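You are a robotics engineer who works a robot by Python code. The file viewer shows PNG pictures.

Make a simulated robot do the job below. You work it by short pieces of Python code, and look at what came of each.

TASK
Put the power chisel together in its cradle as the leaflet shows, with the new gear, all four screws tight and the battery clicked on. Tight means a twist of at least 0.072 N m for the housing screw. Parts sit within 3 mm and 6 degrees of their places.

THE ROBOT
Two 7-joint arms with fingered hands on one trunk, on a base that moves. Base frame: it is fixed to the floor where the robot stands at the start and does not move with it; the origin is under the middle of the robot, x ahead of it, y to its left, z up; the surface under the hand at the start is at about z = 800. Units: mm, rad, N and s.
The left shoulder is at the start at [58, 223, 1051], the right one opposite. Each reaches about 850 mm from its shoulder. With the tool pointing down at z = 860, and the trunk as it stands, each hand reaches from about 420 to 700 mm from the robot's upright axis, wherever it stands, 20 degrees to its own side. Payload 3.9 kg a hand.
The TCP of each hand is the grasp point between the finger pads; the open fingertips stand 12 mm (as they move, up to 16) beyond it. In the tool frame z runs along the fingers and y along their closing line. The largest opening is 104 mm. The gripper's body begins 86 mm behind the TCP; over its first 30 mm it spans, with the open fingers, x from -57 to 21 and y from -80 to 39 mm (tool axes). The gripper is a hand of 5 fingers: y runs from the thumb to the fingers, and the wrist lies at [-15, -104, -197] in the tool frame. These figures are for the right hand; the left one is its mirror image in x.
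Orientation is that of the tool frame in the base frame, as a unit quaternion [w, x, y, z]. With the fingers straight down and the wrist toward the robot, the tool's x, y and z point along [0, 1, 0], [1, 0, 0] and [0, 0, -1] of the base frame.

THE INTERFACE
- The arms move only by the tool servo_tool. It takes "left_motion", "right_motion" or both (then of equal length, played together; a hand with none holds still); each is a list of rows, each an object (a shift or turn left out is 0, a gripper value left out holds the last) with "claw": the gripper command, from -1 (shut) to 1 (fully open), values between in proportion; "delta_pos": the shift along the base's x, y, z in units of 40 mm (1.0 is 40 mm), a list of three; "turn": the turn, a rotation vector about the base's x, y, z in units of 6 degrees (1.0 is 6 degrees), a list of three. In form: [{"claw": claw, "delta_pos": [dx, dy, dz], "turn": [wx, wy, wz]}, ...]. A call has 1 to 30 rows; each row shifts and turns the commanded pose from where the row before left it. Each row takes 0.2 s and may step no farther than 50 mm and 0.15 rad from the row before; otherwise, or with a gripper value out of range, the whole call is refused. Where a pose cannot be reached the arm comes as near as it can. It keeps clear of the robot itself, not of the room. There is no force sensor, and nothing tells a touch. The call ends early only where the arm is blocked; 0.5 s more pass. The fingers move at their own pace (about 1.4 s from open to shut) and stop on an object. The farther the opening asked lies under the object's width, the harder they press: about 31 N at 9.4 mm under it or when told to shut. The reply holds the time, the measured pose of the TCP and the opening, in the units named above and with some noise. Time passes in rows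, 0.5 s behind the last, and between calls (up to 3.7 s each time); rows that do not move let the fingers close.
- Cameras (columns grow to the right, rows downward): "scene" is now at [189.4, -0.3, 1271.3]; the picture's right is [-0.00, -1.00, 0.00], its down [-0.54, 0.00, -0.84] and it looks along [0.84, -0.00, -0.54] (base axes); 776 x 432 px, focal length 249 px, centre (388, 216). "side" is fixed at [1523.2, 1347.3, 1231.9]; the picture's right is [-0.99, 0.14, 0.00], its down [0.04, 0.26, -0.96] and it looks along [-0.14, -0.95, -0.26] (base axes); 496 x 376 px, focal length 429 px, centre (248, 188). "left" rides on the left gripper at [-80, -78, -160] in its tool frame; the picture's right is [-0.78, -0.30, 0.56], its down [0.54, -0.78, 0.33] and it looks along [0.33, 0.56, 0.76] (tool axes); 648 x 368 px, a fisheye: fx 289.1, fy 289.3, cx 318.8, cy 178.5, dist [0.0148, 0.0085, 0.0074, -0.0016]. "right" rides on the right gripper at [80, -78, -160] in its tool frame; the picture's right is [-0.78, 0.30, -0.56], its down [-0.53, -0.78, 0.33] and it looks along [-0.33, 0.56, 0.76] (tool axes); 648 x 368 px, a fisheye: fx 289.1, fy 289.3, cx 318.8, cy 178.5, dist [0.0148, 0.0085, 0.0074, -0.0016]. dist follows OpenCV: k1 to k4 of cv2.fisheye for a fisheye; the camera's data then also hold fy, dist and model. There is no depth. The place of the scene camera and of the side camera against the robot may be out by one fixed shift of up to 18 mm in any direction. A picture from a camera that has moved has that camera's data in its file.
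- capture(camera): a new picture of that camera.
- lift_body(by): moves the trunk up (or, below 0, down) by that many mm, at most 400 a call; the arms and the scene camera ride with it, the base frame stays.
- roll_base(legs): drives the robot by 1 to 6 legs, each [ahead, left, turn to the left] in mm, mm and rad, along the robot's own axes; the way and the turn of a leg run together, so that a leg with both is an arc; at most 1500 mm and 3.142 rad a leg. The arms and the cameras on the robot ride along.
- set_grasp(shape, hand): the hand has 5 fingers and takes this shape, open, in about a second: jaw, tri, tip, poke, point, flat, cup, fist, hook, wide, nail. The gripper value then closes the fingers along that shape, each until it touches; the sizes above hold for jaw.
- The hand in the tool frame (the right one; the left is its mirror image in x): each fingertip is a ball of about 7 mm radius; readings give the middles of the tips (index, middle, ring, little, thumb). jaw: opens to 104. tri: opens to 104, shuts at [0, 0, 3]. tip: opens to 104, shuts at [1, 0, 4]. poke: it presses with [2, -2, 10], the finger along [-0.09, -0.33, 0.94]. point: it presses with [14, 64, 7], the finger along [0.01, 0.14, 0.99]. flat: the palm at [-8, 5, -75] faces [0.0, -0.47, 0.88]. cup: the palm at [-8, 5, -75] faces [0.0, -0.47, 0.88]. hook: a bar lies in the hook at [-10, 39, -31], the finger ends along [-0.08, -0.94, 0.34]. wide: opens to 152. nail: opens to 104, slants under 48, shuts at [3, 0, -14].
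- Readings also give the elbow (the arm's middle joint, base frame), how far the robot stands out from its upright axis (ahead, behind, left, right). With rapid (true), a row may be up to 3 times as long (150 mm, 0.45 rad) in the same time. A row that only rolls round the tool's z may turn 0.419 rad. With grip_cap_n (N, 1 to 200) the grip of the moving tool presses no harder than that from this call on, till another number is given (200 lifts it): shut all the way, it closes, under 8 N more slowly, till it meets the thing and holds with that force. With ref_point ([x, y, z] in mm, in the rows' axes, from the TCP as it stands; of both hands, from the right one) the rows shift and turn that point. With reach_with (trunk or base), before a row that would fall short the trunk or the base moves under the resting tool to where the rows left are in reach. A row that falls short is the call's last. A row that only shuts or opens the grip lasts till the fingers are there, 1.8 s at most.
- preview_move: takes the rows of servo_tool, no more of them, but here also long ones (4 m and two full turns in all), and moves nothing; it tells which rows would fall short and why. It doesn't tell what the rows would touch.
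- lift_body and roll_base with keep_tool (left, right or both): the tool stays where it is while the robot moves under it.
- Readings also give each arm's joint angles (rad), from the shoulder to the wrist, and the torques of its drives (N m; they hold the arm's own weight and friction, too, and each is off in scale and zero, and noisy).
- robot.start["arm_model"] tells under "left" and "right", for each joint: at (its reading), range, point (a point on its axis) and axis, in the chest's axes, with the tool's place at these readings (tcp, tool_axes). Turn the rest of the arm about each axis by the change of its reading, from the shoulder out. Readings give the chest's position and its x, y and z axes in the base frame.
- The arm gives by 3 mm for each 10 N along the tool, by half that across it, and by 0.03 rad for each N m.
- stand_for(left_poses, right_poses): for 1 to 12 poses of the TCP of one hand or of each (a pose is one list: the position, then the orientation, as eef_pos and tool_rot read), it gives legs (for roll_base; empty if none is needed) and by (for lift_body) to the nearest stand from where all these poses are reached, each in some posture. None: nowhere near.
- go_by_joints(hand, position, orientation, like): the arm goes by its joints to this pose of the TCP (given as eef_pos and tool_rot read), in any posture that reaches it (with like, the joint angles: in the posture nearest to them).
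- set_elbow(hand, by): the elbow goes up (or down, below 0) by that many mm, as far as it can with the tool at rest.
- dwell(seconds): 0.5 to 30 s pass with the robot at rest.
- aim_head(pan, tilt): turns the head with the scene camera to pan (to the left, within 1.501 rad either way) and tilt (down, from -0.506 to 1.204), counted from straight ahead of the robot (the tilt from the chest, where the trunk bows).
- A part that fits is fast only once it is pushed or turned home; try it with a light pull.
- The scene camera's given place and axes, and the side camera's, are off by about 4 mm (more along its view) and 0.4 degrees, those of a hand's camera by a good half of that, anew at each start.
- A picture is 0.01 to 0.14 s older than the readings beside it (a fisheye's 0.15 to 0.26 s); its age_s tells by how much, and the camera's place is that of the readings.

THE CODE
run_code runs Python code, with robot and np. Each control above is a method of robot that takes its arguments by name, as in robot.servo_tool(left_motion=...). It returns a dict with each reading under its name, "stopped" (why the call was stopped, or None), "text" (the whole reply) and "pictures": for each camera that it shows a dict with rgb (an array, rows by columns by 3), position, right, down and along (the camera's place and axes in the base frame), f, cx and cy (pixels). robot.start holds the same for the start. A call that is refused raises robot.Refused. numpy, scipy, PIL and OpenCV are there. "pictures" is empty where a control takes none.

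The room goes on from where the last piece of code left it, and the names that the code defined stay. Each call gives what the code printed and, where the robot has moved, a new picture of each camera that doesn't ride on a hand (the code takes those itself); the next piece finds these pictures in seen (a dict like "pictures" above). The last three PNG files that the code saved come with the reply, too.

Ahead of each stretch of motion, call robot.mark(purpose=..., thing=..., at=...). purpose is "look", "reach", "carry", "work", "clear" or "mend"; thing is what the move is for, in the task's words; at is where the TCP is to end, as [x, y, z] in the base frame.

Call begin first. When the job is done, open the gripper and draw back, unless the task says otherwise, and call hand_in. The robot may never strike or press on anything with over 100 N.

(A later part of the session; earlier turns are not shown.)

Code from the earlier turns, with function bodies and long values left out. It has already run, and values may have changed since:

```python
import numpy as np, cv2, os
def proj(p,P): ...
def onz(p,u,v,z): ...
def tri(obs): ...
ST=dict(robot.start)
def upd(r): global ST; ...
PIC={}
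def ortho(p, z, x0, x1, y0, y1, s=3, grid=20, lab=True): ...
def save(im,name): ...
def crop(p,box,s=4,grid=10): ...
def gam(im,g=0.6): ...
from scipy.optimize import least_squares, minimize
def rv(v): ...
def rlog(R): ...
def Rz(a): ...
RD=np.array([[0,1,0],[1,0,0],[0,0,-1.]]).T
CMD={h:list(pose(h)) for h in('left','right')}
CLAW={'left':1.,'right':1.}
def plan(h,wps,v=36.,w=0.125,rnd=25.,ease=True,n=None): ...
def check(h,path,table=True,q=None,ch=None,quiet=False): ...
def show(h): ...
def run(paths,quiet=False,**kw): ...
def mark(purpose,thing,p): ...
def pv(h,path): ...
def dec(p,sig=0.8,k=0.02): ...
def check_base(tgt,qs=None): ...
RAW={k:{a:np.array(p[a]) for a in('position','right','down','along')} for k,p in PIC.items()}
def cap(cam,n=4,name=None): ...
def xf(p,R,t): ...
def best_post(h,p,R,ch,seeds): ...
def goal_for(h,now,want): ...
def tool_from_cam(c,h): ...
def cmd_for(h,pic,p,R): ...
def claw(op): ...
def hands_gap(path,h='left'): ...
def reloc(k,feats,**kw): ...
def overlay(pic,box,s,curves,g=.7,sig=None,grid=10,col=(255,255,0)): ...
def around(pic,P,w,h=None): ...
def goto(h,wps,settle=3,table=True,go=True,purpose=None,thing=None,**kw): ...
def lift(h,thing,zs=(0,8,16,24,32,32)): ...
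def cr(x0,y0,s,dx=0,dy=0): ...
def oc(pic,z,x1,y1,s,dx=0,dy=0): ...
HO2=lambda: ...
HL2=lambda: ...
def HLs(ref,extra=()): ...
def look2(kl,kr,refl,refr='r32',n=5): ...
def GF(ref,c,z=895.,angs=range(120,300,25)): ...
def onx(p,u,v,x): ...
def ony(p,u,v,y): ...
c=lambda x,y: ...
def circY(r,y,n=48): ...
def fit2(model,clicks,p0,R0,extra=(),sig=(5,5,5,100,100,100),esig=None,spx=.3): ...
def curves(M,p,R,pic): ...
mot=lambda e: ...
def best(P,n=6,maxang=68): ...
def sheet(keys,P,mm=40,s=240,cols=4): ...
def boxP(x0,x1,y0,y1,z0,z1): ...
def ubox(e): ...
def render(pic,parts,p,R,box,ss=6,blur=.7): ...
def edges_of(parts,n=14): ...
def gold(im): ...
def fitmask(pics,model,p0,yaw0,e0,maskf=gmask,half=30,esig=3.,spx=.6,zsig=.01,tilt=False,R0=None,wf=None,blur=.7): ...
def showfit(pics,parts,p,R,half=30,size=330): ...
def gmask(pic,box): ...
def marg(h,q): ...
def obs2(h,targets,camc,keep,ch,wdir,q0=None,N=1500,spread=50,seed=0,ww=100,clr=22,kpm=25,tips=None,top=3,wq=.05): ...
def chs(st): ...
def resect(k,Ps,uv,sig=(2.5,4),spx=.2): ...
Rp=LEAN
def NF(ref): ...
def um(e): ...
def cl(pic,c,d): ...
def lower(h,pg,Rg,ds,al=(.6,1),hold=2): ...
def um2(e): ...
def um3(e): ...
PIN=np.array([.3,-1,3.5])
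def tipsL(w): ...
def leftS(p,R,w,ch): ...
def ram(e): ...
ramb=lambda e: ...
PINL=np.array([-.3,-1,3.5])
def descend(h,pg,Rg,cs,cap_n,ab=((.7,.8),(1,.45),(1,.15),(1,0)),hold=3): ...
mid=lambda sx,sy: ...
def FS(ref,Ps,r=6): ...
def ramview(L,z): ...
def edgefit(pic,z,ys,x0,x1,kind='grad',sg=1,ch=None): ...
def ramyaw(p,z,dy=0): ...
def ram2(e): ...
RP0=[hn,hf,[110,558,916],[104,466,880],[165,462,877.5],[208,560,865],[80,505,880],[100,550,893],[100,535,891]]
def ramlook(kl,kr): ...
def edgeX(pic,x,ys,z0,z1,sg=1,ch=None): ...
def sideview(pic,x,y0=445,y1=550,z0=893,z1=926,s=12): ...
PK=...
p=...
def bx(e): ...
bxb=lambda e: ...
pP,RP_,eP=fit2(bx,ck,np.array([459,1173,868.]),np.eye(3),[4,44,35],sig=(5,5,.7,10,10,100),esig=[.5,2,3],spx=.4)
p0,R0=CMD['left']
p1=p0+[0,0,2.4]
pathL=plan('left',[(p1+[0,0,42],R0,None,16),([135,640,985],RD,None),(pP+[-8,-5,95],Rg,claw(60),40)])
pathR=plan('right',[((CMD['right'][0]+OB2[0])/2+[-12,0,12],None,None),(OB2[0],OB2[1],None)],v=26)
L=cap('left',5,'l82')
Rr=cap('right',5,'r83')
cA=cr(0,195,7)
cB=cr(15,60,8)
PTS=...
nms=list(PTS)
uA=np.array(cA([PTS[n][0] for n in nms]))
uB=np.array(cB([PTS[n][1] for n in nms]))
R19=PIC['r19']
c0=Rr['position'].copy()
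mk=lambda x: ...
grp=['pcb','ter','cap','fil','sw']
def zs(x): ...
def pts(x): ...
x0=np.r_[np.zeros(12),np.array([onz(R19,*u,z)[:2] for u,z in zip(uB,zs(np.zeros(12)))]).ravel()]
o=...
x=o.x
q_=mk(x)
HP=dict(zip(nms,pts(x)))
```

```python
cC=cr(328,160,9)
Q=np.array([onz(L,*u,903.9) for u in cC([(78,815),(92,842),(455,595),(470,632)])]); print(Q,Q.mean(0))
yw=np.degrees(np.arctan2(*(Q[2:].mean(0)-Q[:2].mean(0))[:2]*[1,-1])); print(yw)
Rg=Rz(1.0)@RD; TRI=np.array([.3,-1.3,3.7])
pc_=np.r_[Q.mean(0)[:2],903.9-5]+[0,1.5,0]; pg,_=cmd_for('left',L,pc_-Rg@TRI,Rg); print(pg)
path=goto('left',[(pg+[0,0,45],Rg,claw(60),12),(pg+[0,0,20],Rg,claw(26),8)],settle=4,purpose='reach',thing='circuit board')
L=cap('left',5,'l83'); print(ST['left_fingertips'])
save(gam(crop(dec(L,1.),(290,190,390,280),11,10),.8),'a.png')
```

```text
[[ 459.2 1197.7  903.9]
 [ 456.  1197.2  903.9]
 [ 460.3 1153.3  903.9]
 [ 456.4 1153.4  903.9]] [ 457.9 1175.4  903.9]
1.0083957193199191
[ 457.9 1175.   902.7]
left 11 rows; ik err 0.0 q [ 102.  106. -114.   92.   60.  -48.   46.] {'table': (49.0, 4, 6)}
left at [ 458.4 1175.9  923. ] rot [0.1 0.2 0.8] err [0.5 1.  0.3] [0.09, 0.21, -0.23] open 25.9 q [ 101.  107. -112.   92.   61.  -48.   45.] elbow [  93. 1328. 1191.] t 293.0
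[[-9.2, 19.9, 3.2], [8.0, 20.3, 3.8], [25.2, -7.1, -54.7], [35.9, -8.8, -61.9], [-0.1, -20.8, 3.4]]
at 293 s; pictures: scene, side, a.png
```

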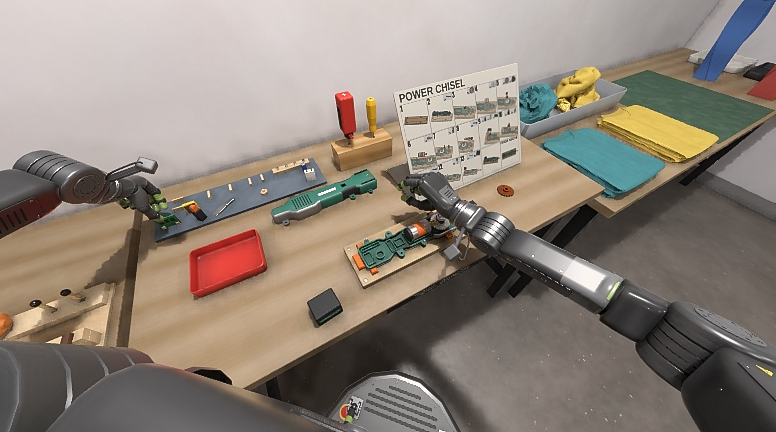

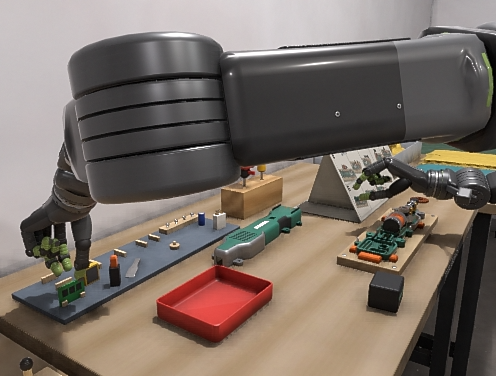

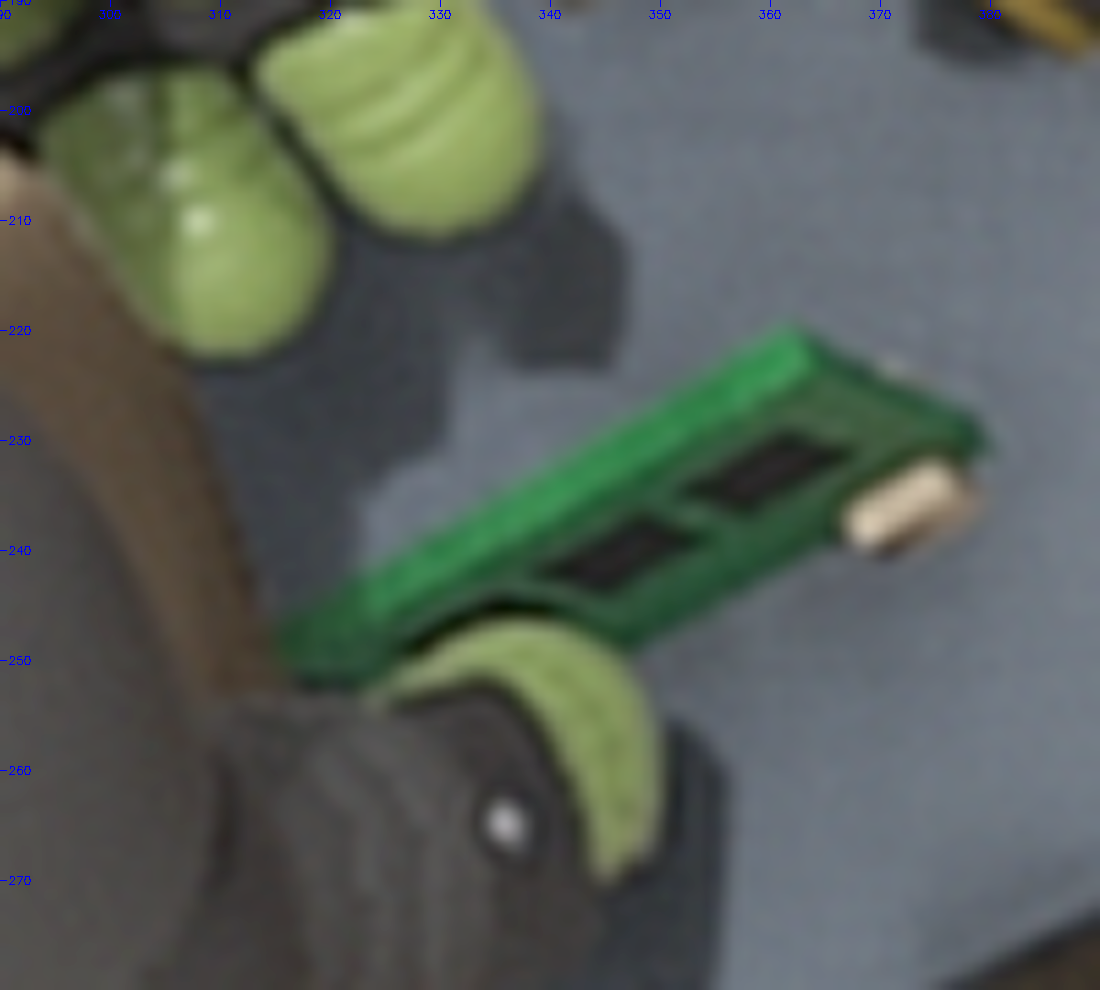

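```python
import inspect
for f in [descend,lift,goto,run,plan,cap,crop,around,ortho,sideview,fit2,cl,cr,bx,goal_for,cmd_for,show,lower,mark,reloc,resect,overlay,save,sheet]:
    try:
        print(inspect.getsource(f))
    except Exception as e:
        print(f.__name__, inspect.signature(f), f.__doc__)
show()
print(pg,Rg,pc_)
```

```text
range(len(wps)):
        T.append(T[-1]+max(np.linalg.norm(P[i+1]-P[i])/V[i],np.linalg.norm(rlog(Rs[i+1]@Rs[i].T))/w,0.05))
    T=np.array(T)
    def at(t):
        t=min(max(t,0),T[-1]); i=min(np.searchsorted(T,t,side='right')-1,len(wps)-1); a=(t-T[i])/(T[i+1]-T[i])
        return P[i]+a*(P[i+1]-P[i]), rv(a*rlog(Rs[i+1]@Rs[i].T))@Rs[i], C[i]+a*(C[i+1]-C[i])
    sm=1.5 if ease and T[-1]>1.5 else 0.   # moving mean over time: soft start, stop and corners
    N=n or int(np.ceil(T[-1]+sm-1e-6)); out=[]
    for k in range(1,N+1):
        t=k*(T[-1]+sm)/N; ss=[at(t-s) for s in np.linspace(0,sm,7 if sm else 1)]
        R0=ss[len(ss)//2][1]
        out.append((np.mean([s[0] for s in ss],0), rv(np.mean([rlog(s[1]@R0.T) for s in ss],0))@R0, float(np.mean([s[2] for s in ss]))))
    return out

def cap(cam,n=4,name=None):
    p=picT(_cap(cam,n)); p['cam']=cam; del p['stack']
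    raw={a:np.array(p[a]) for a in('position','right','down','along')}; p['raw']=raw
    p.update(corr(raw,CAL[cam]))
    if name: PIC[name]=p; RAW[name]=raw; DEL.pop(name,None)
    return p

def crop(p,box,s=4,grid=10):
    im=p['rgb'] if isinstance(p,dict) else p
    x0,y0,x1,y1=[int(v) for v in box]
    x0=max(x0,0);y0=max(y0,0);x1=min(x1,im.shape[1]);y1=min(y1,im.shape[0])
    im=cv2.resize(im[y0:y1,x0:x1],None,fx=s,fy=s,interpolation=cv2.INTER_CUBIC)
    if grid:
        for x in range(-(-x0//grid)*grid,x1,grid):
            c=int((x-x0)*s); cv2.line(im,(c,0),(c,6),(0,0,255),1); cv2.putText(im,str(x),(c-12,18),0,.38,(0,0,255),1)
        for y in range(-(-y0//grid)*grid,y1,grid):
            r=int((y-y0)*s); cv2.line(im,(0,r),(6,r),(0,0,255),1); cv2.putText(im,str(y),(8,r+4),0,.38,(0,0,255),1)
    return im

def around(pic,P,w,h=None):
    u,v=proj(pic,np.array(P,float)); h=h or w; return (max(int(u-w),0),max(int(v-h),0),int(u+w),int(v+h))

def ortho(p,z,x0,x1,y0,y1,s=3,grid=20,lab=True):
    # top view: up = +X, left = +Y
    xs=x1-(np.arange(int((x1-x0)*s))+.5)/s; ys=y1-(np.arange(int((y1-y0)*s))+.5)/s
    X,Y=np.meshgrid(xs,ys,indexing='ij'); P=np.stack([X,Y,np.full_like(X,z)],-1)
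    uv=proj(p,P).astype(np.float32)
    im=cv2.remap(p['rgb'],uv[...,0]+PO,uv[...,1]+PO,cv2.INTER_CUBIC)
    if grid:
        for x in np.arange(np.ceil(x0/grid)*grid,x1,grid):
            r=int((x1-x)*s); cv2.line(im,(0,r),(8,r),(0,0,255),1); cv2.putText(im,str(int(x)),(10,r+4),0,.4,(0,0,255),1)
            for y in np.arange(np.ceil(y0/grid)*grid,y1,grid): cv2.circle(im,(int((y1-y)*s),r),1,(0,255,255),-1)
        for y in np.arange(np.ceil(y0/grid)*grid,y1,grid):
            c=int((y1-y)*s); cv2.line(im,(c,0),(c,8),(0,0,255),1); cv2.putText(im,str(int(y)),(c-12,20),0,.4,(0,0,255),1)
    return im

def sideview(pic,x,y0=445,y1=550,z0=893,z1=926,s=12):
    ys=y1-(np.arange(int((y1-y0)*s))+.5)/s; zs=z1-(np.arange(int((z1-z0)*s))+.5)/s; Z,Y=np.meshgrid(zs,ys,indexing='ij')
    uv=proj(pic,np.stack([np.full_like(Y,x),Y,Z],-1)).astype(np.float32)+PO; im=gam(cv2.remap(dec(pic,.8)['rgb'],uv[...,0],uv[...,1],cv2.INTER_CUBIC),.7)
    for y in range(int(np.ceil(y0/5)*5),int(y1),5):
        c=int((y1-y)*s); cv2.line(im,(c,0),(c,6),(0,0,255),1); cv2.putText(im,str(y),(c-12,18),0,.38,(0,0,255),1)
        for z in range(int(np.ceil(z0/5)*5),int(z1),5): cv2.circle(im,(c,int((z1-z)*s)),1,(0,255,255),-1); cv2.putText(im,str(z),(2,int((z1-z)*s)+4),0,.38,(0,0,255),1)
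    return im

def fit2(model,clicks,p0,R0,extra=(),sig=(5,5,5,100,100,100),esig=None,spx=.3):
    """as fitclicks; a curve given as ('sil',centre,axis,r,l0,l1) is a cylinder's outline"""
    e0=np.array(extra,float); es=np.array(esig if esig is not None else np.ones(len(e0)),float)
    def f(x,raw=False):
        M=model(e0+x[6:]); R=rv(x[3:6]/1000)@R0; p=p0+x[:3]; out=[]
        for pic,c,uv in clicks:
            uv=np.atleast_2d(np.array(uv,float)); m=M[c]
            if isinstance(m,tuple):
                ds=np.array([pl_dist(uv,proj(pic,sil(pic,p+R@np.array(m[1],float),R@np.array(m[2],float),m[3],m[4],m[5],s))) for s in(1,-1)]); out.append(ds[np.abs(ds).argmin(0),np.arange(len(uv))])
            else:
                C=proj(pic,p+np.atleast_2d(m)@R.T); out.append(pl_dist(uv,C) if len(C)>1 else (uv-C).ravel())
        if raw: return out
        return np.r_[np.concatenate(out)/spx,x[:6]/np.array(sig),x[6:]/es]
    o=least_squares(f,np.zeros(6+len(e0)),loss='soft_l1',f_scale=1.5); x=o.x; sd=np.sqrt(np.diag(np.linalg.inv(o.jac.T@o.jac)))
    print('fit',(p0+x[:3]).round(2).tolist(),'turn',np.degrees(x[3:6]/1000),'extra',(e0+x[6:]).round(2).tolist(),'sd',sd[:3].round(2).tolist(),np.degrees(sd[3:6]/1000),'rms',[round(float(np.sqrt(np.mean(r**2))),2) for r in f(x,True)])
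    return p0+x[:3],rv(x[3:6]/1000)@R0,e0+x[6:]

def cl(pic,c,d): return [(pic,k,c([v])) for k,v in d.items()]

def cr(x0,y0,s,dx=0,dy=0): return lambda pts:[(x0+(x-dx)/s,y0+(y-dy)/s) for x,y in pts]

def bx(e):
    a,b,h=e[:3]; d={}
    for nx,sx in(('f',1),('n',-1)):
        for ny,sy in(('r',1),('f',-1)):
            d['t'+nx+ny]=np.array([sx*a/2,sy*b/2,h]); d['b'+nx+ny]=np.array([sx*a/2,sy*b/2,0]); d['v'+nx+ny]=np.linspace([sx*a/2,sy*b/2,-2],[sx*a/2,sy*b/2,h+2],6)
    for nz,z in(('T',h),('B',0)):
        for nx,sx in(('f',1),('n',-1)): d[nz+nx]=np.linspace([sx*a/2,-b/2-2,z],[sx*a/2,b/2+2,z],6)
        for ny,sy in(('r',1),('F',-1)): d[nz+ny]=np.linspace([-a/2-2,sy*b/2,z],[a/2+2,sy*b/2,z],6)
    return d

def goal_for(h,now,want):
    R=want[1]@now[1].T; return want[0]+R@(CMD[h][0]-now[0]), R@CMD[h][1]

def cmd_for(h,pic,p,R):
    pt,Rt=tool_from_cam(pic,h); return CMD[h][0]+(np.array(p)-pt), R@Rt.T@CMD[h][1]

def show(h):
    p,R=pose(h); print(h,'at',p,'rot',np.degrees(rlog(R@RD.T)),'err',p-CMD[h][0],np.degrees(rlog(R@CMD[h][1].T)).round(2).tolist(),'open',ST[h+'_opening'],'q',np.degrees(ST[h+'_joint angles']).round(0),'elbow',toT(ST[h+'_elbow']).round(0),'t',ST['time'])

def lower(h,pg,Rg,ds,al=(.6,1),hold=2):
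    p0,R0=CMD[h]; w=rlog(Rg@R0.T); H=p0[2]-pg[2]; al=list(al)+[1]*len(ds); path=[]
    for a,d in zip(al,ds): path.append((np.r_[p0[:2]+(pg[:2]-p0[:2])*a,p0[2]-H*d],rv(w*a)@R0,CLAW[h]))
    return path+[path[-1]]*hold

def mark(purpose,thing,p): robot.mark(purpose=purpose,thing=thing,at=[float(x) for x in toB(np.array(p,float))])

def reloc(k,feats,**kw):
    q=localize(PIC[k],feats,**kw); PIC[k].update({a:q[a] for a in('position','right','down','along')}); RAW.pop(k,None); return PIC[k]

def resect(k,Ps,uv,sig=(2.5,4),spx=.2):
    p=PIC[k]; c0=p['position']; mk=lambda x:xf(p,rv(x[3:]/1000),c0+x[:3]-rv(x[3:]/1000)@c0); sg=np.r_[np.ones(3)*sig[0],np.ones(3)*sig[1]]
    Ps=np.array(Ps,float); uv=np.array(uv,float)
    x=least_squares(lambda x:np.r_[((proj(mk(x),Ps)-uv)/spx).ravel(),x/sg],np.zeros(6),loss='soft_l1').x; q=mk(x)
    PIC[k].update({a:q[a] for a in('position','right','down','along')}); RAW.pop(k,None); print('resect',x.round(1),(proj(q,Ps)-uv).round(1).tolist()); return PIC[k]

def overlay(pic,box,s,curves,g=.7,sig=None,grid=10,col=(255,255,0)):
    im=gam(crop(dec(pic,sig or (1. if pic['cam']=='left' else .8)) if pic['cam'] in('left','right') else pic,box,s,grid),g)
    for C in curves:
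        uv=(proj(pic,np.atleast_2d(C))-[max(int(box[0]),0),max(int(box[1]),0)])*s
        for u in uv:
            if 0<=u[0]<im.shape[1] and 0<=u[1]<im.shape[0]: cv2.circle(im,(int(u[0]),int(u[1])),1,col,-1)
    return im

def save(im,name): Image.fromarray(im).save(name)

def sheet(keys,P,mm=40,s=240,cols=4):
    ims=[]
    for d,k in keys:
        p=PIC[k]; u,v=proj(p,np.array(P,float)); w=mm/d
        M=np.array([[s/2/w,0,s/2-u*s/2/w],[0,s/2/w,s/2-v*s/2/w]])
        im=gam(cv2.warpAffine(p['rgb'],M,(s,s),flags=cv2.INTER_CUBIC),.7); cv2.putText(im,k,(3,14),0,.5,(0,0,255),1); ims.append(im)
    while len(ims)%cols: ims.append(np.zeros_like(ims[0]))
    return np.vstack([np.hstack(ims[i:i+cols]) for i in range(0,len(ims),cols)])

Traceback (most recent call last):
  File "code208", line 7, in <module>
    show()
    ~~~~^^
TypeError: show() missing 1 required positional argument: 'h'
at 293 s; pictures: none, as the robot has not moved
```

```python
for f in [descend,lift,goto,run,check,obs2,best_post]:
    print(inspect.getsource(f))
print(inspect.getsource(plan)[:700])
show('left');show('right')
print(pg,np.degrees(rlog(Rg@RD.T)),pc_,CMD['left'][0],TRI,PIN,PINL)
print(PK)
p=cap('left',6,'l84')
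save(gam(crop(dec(p,1.),(270,150,430,300),7),.7),'a.png')
save(gam(p['rgb'],.7),'b.png')
```

```text
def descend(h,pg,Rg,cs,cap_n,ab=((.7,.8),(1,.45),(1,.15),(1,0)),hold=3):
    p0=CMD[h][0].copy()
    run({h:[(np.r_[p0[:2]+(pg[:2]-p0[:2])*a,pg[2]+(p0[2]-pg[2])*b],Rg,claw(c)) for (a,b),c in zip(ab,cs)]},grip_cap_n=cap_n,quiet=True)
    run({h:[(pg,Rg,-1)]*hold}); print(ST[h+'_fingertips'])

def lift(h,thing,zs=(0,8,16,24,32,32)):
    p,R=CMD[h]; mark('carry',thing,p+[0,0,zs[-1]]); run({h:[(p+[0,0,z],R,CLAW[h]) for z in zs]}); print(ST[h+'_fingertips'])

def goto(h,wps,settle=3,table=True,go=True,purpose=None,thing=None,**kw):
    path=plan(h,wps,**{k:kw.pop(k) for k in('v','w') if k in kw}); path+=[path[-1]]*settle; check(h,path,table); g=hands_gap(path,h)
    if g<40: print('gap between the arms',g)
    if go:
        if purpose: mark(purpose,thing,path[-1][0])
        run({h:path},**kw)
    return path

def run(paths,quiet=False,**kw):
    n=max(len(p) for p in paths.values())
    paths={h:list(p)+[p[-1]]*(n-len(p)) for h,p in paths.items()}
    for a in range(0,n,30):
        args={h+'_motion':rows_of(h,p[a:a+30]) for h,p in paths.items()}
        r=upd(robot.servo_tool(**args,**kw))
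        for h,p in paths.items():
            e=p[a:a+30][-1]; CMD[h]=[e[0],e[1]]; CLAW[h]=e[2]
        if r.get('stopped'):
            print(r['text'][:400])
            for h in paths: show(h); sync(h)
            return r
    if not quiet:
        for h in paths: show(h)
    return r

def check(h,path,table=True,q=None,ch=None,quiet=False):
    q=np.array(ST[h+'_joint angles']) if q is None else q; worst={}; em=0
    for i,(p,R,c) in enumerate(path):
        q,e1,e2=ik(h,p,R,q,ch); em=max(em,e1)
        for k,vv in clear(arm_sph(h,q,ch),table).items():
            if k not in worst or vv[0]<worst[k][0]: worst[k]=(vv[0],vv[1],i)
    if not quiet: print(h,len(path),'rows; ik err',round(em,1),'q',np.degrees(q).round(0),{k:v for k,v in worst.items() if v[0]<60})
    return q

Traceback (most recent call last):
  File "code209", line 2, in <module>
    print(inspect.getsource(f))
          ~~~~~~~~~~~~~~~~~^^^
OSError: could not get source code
at 293 s; pictures: none, as the robot has not moved
```

```python
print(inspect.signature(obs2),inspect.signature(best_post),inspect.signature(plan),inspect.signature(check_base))
show('left');show('right')
print(pg,np.degrees(rlog(Rg@RD.T)),pc_,CMD['left'][0],TRI,PIN,PINL)
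print(PK)
p=cap('left',6,'l84')
save(gam(crop(dec(p,1.),(270,150,430,300),7),.7),'a.png')
save(gam(p['rgb'],.7),'b.png')
print(ST['left_fingertips'])
```

```text
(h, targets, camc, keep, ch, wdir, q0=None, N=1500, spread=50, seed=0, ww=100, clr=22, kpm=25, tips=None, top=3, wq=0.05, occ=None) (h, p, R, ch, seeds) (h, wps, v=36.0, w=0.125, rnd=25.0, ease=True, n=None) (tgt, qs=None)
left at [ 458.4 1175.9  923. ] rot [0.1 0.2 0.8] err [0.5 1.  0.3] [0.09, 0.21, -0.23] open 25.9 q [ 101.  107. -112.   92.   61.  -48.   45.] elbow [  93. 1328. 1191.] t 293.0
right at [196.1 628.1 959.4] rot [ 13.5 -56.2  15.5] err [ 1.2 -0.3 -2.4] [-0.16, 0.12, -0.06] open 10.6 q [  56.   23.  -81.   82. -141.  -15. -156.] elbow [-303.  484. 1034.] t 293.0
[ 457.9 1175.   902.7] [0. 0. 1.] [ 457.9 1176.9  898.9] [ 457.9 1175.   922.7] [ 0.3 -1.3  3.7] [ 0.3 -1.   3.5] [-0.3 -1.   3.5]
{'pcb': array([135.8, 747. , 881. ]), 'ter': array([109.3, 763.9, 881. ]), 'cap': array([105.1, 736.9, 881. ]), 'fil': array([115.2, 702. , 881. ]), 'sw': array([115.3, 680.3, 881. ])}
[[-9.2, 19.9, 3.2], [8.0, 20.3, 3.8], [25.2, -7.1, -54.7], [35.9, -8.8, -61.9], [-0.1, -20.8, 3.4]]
at 293 s; pictures: a.png, b.png
```

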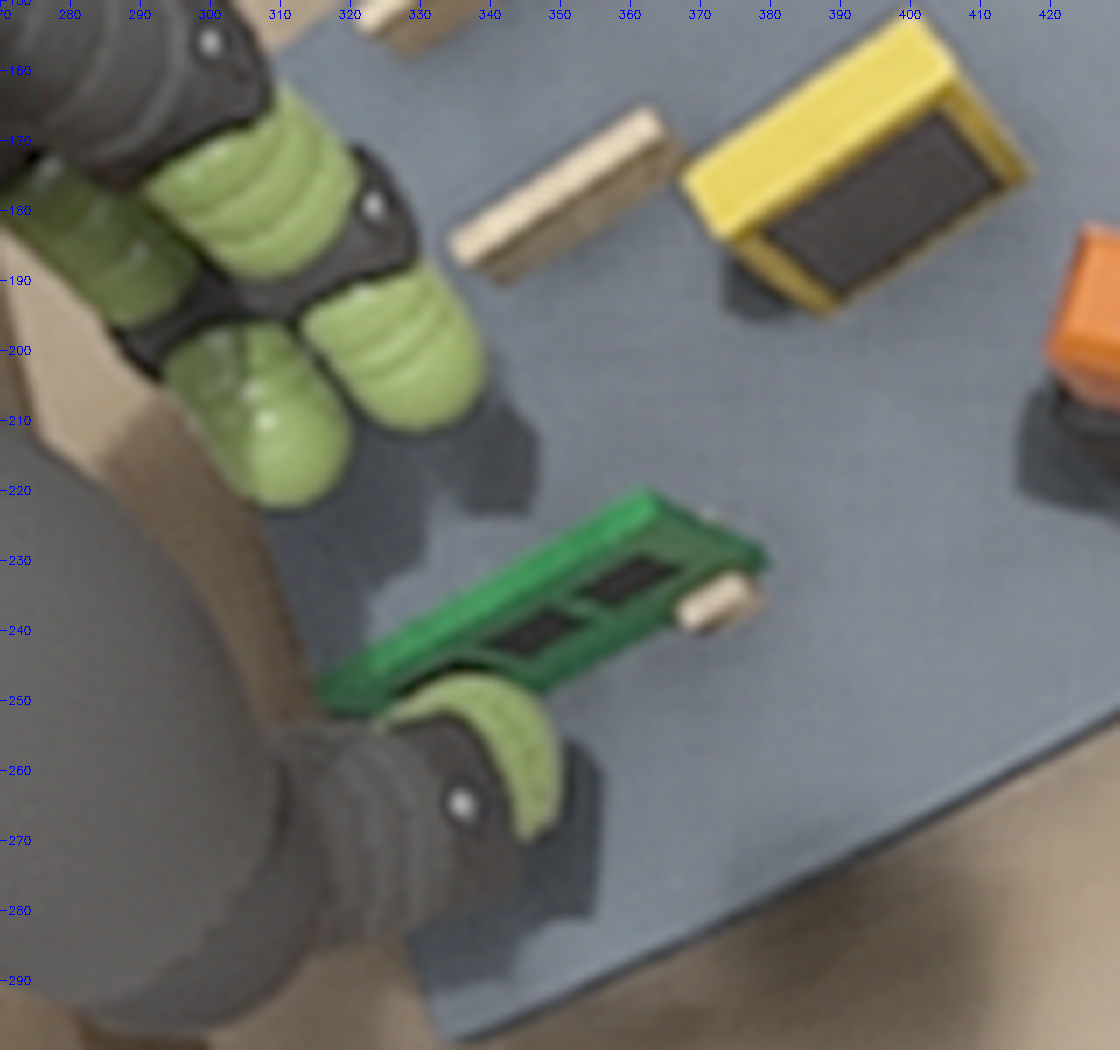

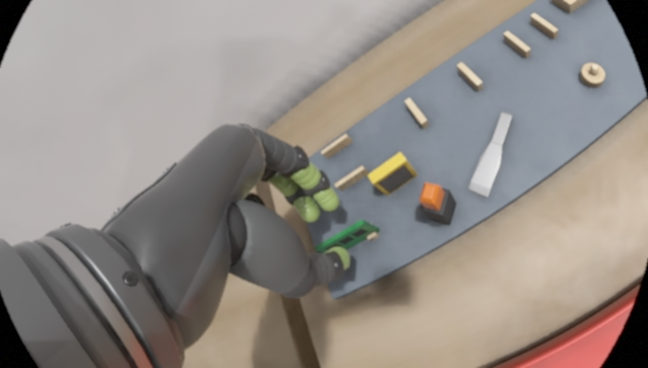

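```python
c=cr(270,150,7)
pts=c([(645,490),(660,512),(322,688),(765,555)])
print(onz(PIC['l84'],pts[:3],903.9).round(1) if True else 0)
print(onz(PIC['l84'],[pts[3]],872.8).round(1))
Rp=Rz(1); p0=np.array([457.9,1175.4,872.8])
M=bx((3.8,44,31))
cur=[p0+np.atleast_2d(M[k])@Rp.T for k in M if k[0] in 'tb']
save(overlay(PIC['l84'],(290,190,390,280),11,cur),'a.png')
print(tool_from_cam(PIC['l84'],'left')[0])
```

```text
Traceback (most recent call last):
  File "code211", line 3, in <module>
    print(onz(PIC['l84'],pts[:3],903.9).round(1) if True else 0)
          ~~~^^^^^^^^^^^^^^^^^^^^^^^^^^
TypeError: onz() missing 1 required positional argument: 'z'
at 293 s; pictures: none, as the robot has not moved
```

```python
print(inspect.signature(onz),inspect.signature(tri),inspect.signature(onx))
c=cr(270,150,7)
pts=c([(645,490),(660,512),(322,688),(765,555)])
for q,z in zip(pts,(903.9,903.9,903.9,872.8)): print(onz(PIC['l84'],*q,z).round(1))
Rp=Rz(1); p0=np.array([457.9,1175.4,872.8])
M=bx((3.8,44,31))
cur=[p0+np.atleast_2d(M[k])@Rp.T for k in M if k[0] in 'tb']
save(overlay(PIC['l84'],(290,190,390,280),11,cur),'a.png')
print(tool_from_cam(PIC['l84'],'left')[0])
```

```text
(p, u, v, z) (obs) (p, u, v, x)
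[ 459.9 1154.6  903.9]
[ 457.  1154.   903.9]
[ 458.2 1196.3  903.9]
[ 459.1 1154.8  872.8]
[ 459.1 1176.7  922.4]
at 293 s; pictures: a.png
```

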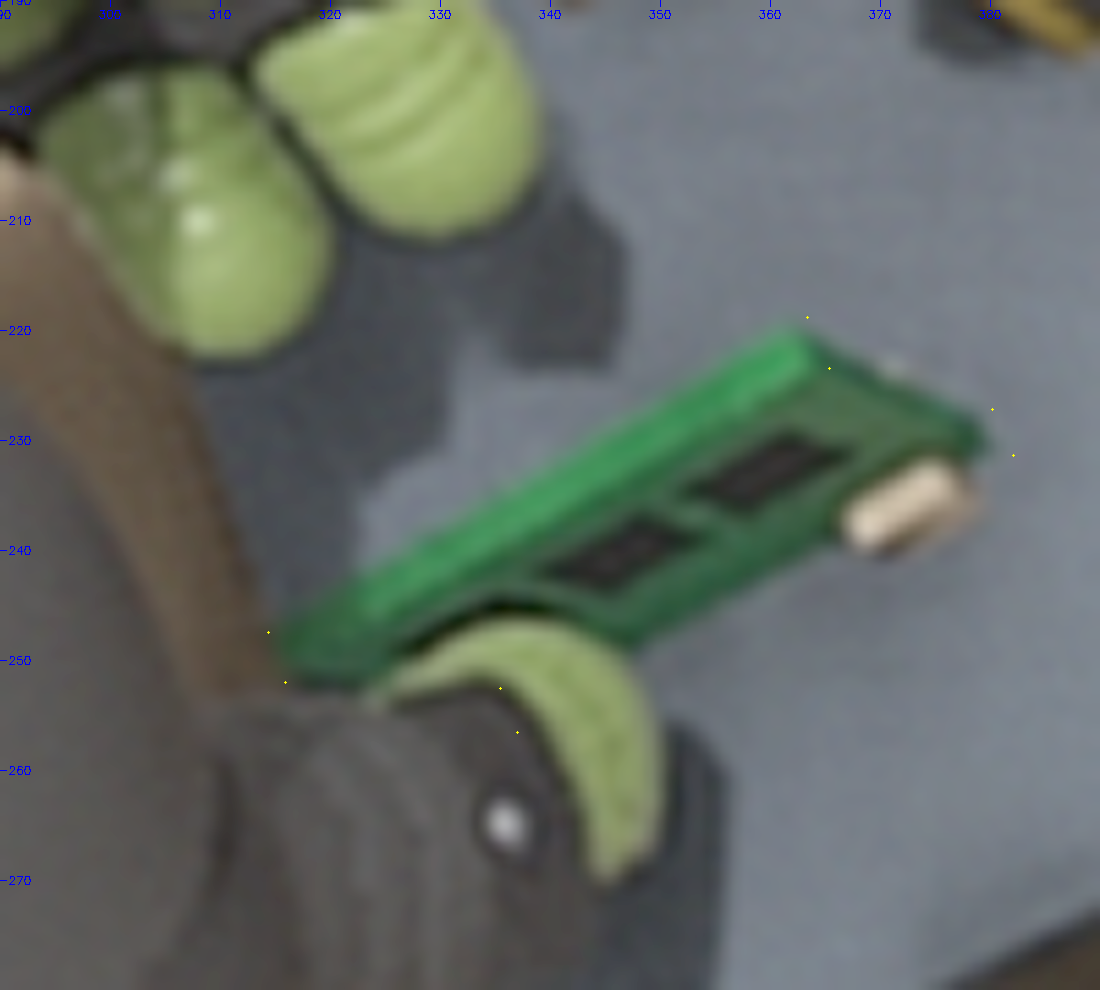

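```python
mark('reach','PCB',pg)
descend('left',pg,Rg,(26,24,22,20),12)
p=cap('left',6,'l85')
lift('left','PCB',(0,6,14,22,30,30))
p=cap('left',6,'l86')
save(np.hstack([gam(crop(dec(PIC[k],1.),(290,180,400,290),6),.7) for k in('l85','l86')]),'a.png')
```

```text
left at [ 458.2 1175.5  903.2] rot [0.2 0.1 0.8] err [0.3 0.5 0.5] [0.15, 0.06, -0.23] open 1.0 q [ 105.  106. -120.   90.   58.  -45.   47.] elbow [  99. 1322. 1186.] t 296.3
[[-7.9, 5.6, 4.0], [9.1, 6.2, 4.3], [25.2, -5.7, -64.2], [36.2, -7.4, -68.6], [0.1, -8.1, 2.6]]
left at [ 457.3 1175.5  932.9] rot [0.1 0.3 0.8] err [-0.5  0.5  0.2] [0.14, 0.32, -0.23] open 1.0 q [ 105.  107. -114.   92.   60.  -50.   44.] elbow [  91. 1329. 1189.] t 298.0
[[-8.3, 6.8, 3.3], [9.1, 6.2, 4.3], [25.4, -5.1, -66.4], [37.3, -5.3, -69.8], [0.1, -8.1, 2.6]]
at 298 s; pictures: scene, side, a.png
```

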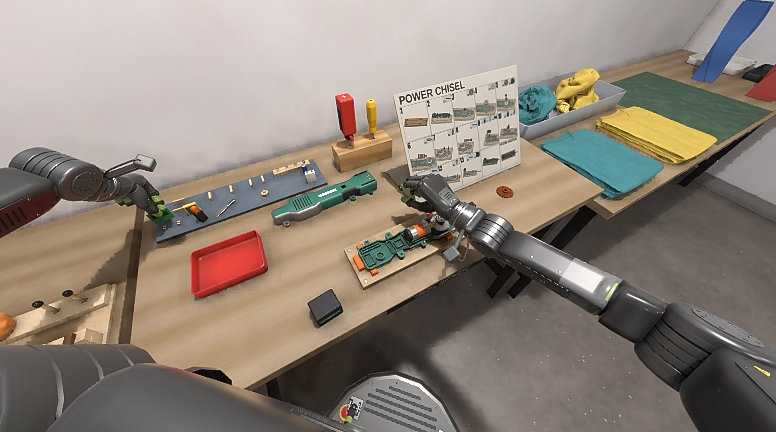

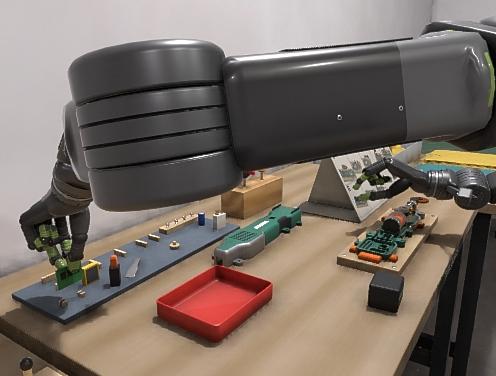

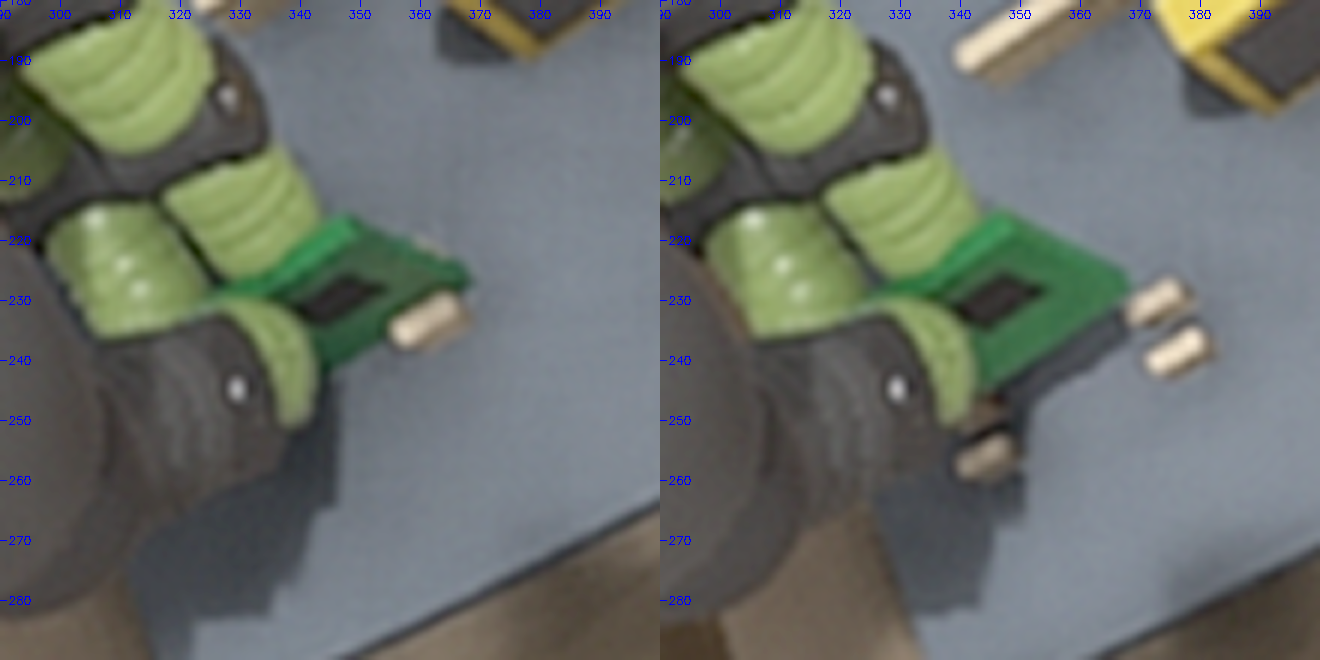

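```python
Rpl=Rz(0.55)@RD
ph=np.array([136.8,748,929.])
wps=[(np.array([425,1150,968.]),Rg,-1),(np.array([160,785,965.]),Rpl,-1),(ph,Rpl,-1)]
path=goto('left',wps,settle=5,go=False)
print(hands_gap(path,'left'))
```

```text
left 23 rows; ik err 0.0 q [  93.   34. -111.  125.   56. -101.  139.] {'cradle': (25.0, 4, 17), 'lid': (59.0, 0, 8), 'red': (59.0, 4, 7), 'table': (57.0, 4, 17)}
80
at 298 s; pictures: none, as the robot has not moved
```

```python
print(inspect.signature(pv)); print([np.degrees(j['range']).round(0).tolist() for j in robot.start['arm_model']['left']['joints']] if 'joints' in robot.start['arm_model']['left'] else robot.start['arm_model']['left'].keys())
print(pv('left',path) if True else 0)
```

```text
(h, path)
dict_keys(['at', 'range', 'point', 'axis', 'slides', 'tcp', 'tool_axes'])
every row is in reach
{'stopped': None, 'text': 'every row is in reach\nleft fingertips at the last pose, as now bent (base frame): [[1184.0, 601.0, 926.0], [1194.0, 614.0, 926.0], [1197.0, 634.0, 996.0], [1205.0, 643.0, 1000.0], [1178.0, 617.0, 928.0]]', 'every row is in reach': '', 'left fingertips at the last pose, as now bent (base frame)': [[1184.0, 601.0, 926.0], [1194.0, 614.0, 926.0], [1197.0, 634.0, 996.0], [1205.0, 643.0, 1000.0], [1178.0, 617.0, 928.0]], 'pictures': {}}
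at 298 s; pictures: scene, side
```

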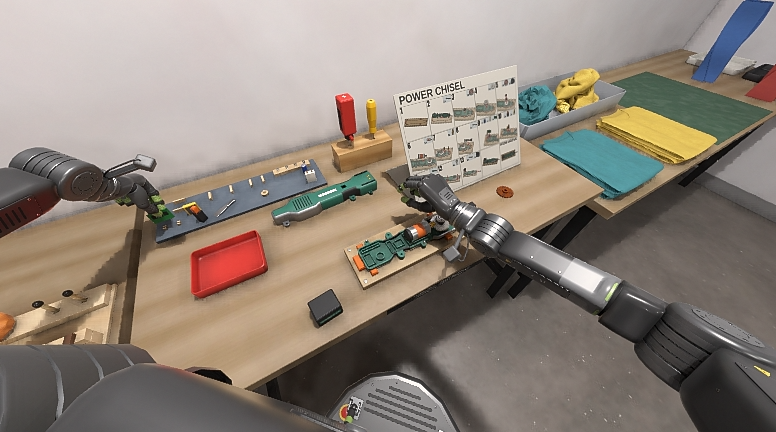

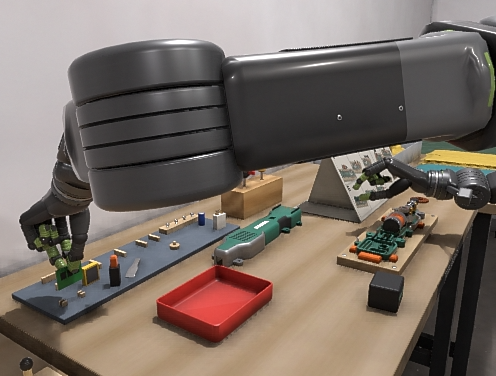

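```python
mark('carry','PCB',ph)
run({'left':path})
cap('left',6,'l87');cap('right',6,'r87')
print(ST['left_fingertips'])
P=np.array([135.8,747,895])
print(around(PIC['l87'],P,60),around(PIC['r87'],P,60))
save(gam(crop(dec(PIC['l87'],1.),(290,170,430,300),8),.7),'a.png')
save(gam(crop(dec(PIC['r87'],.8),around(PIC['r87'],P,60),9),.7),'b.png')
```

```text
left at [138.9 749.6 930.6] rot [ 0.1 -0.   0.4] err [2.1 1.6 1.6] [0.1, -0.05, -0.19] open 1.6 q [  93.   35. -109.  126.   56. -103.  139.] elbow [ 234.  970. 1210.] t 303.3
[[-8.3, 6.8, 3.3], [9.1, 6.2, 4.3], [25.4, -5.1, -66.4], [37.3, -5.3, -69.8], [1.0, -8.5, 1.9]]
(291, 181, 411, 301) (19, 169, 139, 289)
at 303 s; pictures: scene, side, a.png, b.png
```

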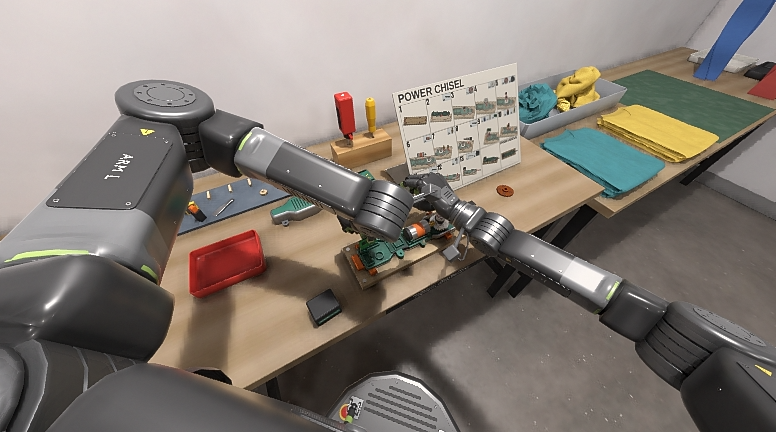

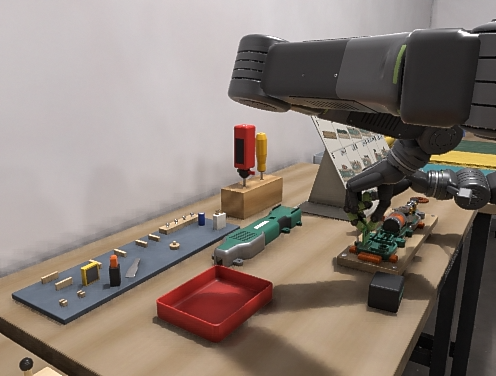

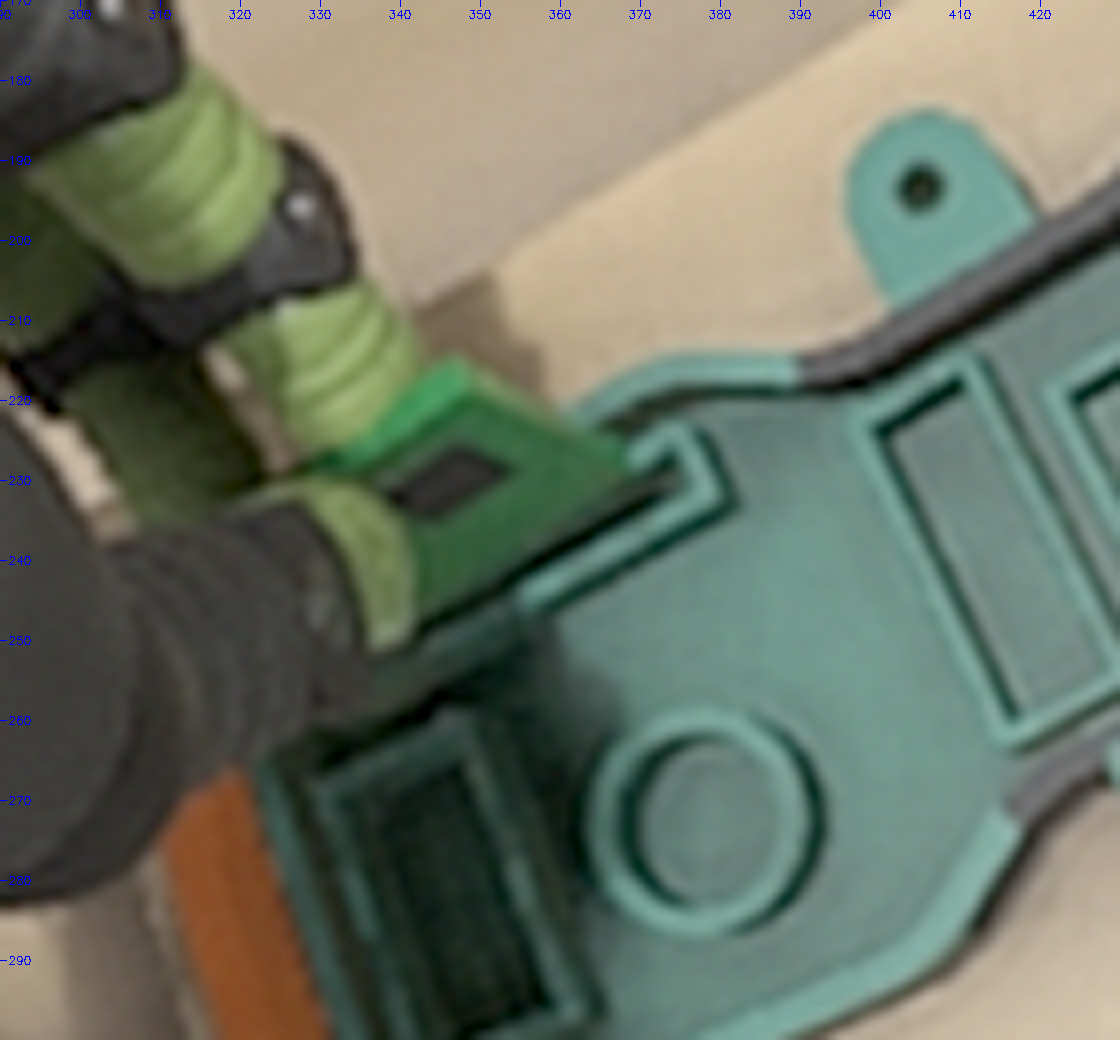

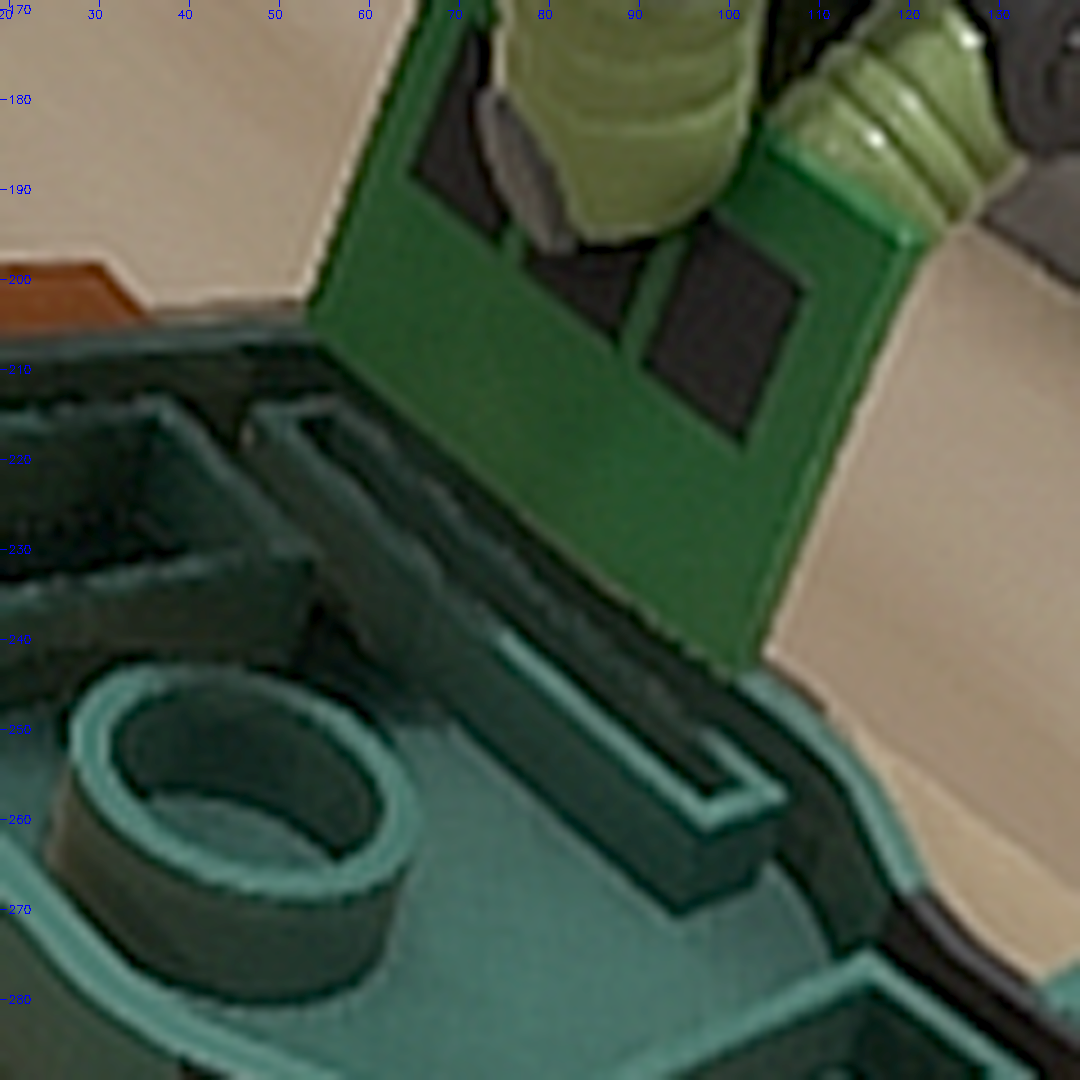

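```python
print({k:np.round(v,2).tolist() for k,v in HP.items()})
print(PIC['r83']['position'],PIC['r87']['position'])
save(overlay(PIC['l87'],(320,170,460,300),8,[np.array(list(HP.values()))],col=(255,0,0)),'a.png')
save(overlay(PIC['r87'],(10,170,190,350),6,[np.array(list(HP.values()))],col=(255,0,0)),'b.png')
```

```text
{'hn': [83.97, 692.22, 891.0], 'hf': [147.66, 693.02, 891.0], 'dw': [152.6, 749.27, 900.68], 'pcb_nr': [132.1, 770.22, 889.3], 'pcb_fr': [139.52, 770.34, 889.3], 'pcb_ff': [139.21, 723.83, 889.3], 'pcb_nf': [132.55, 723.46, 889.3], 'ter_fr': [124.71, 772.4, 889.01], 'ter_ff': [124.94, 755.63, 889.01], 'ter_nf': [93.58, 755.17, 889.01], 'cap_c': [105.14, 736.91, 888.98], 'fil_fr': [131.55, 708.27, 889.52], 'fil_ff': [132.09, 696.51, 889.52], 'fil_nf': [98.75, 695.81, 889.52], 'fil_nr': [98.58, 707.29, 889.52], 'sw_fr': [124.15, 690.64, 889.03], 'sw_ff': [124.67, 670.04, 889.03], 'sw_nf': [106.33, 669.91, 889.03], 'sw_nr': [106.21, 690.63, 889.03], 'ter_nr': [93.93, 772.22, 889.01]}
[  3.5 640.6 982.9] [  2.6 641.2 983.5]
at 303 s; pictures: a.png, b.png
```

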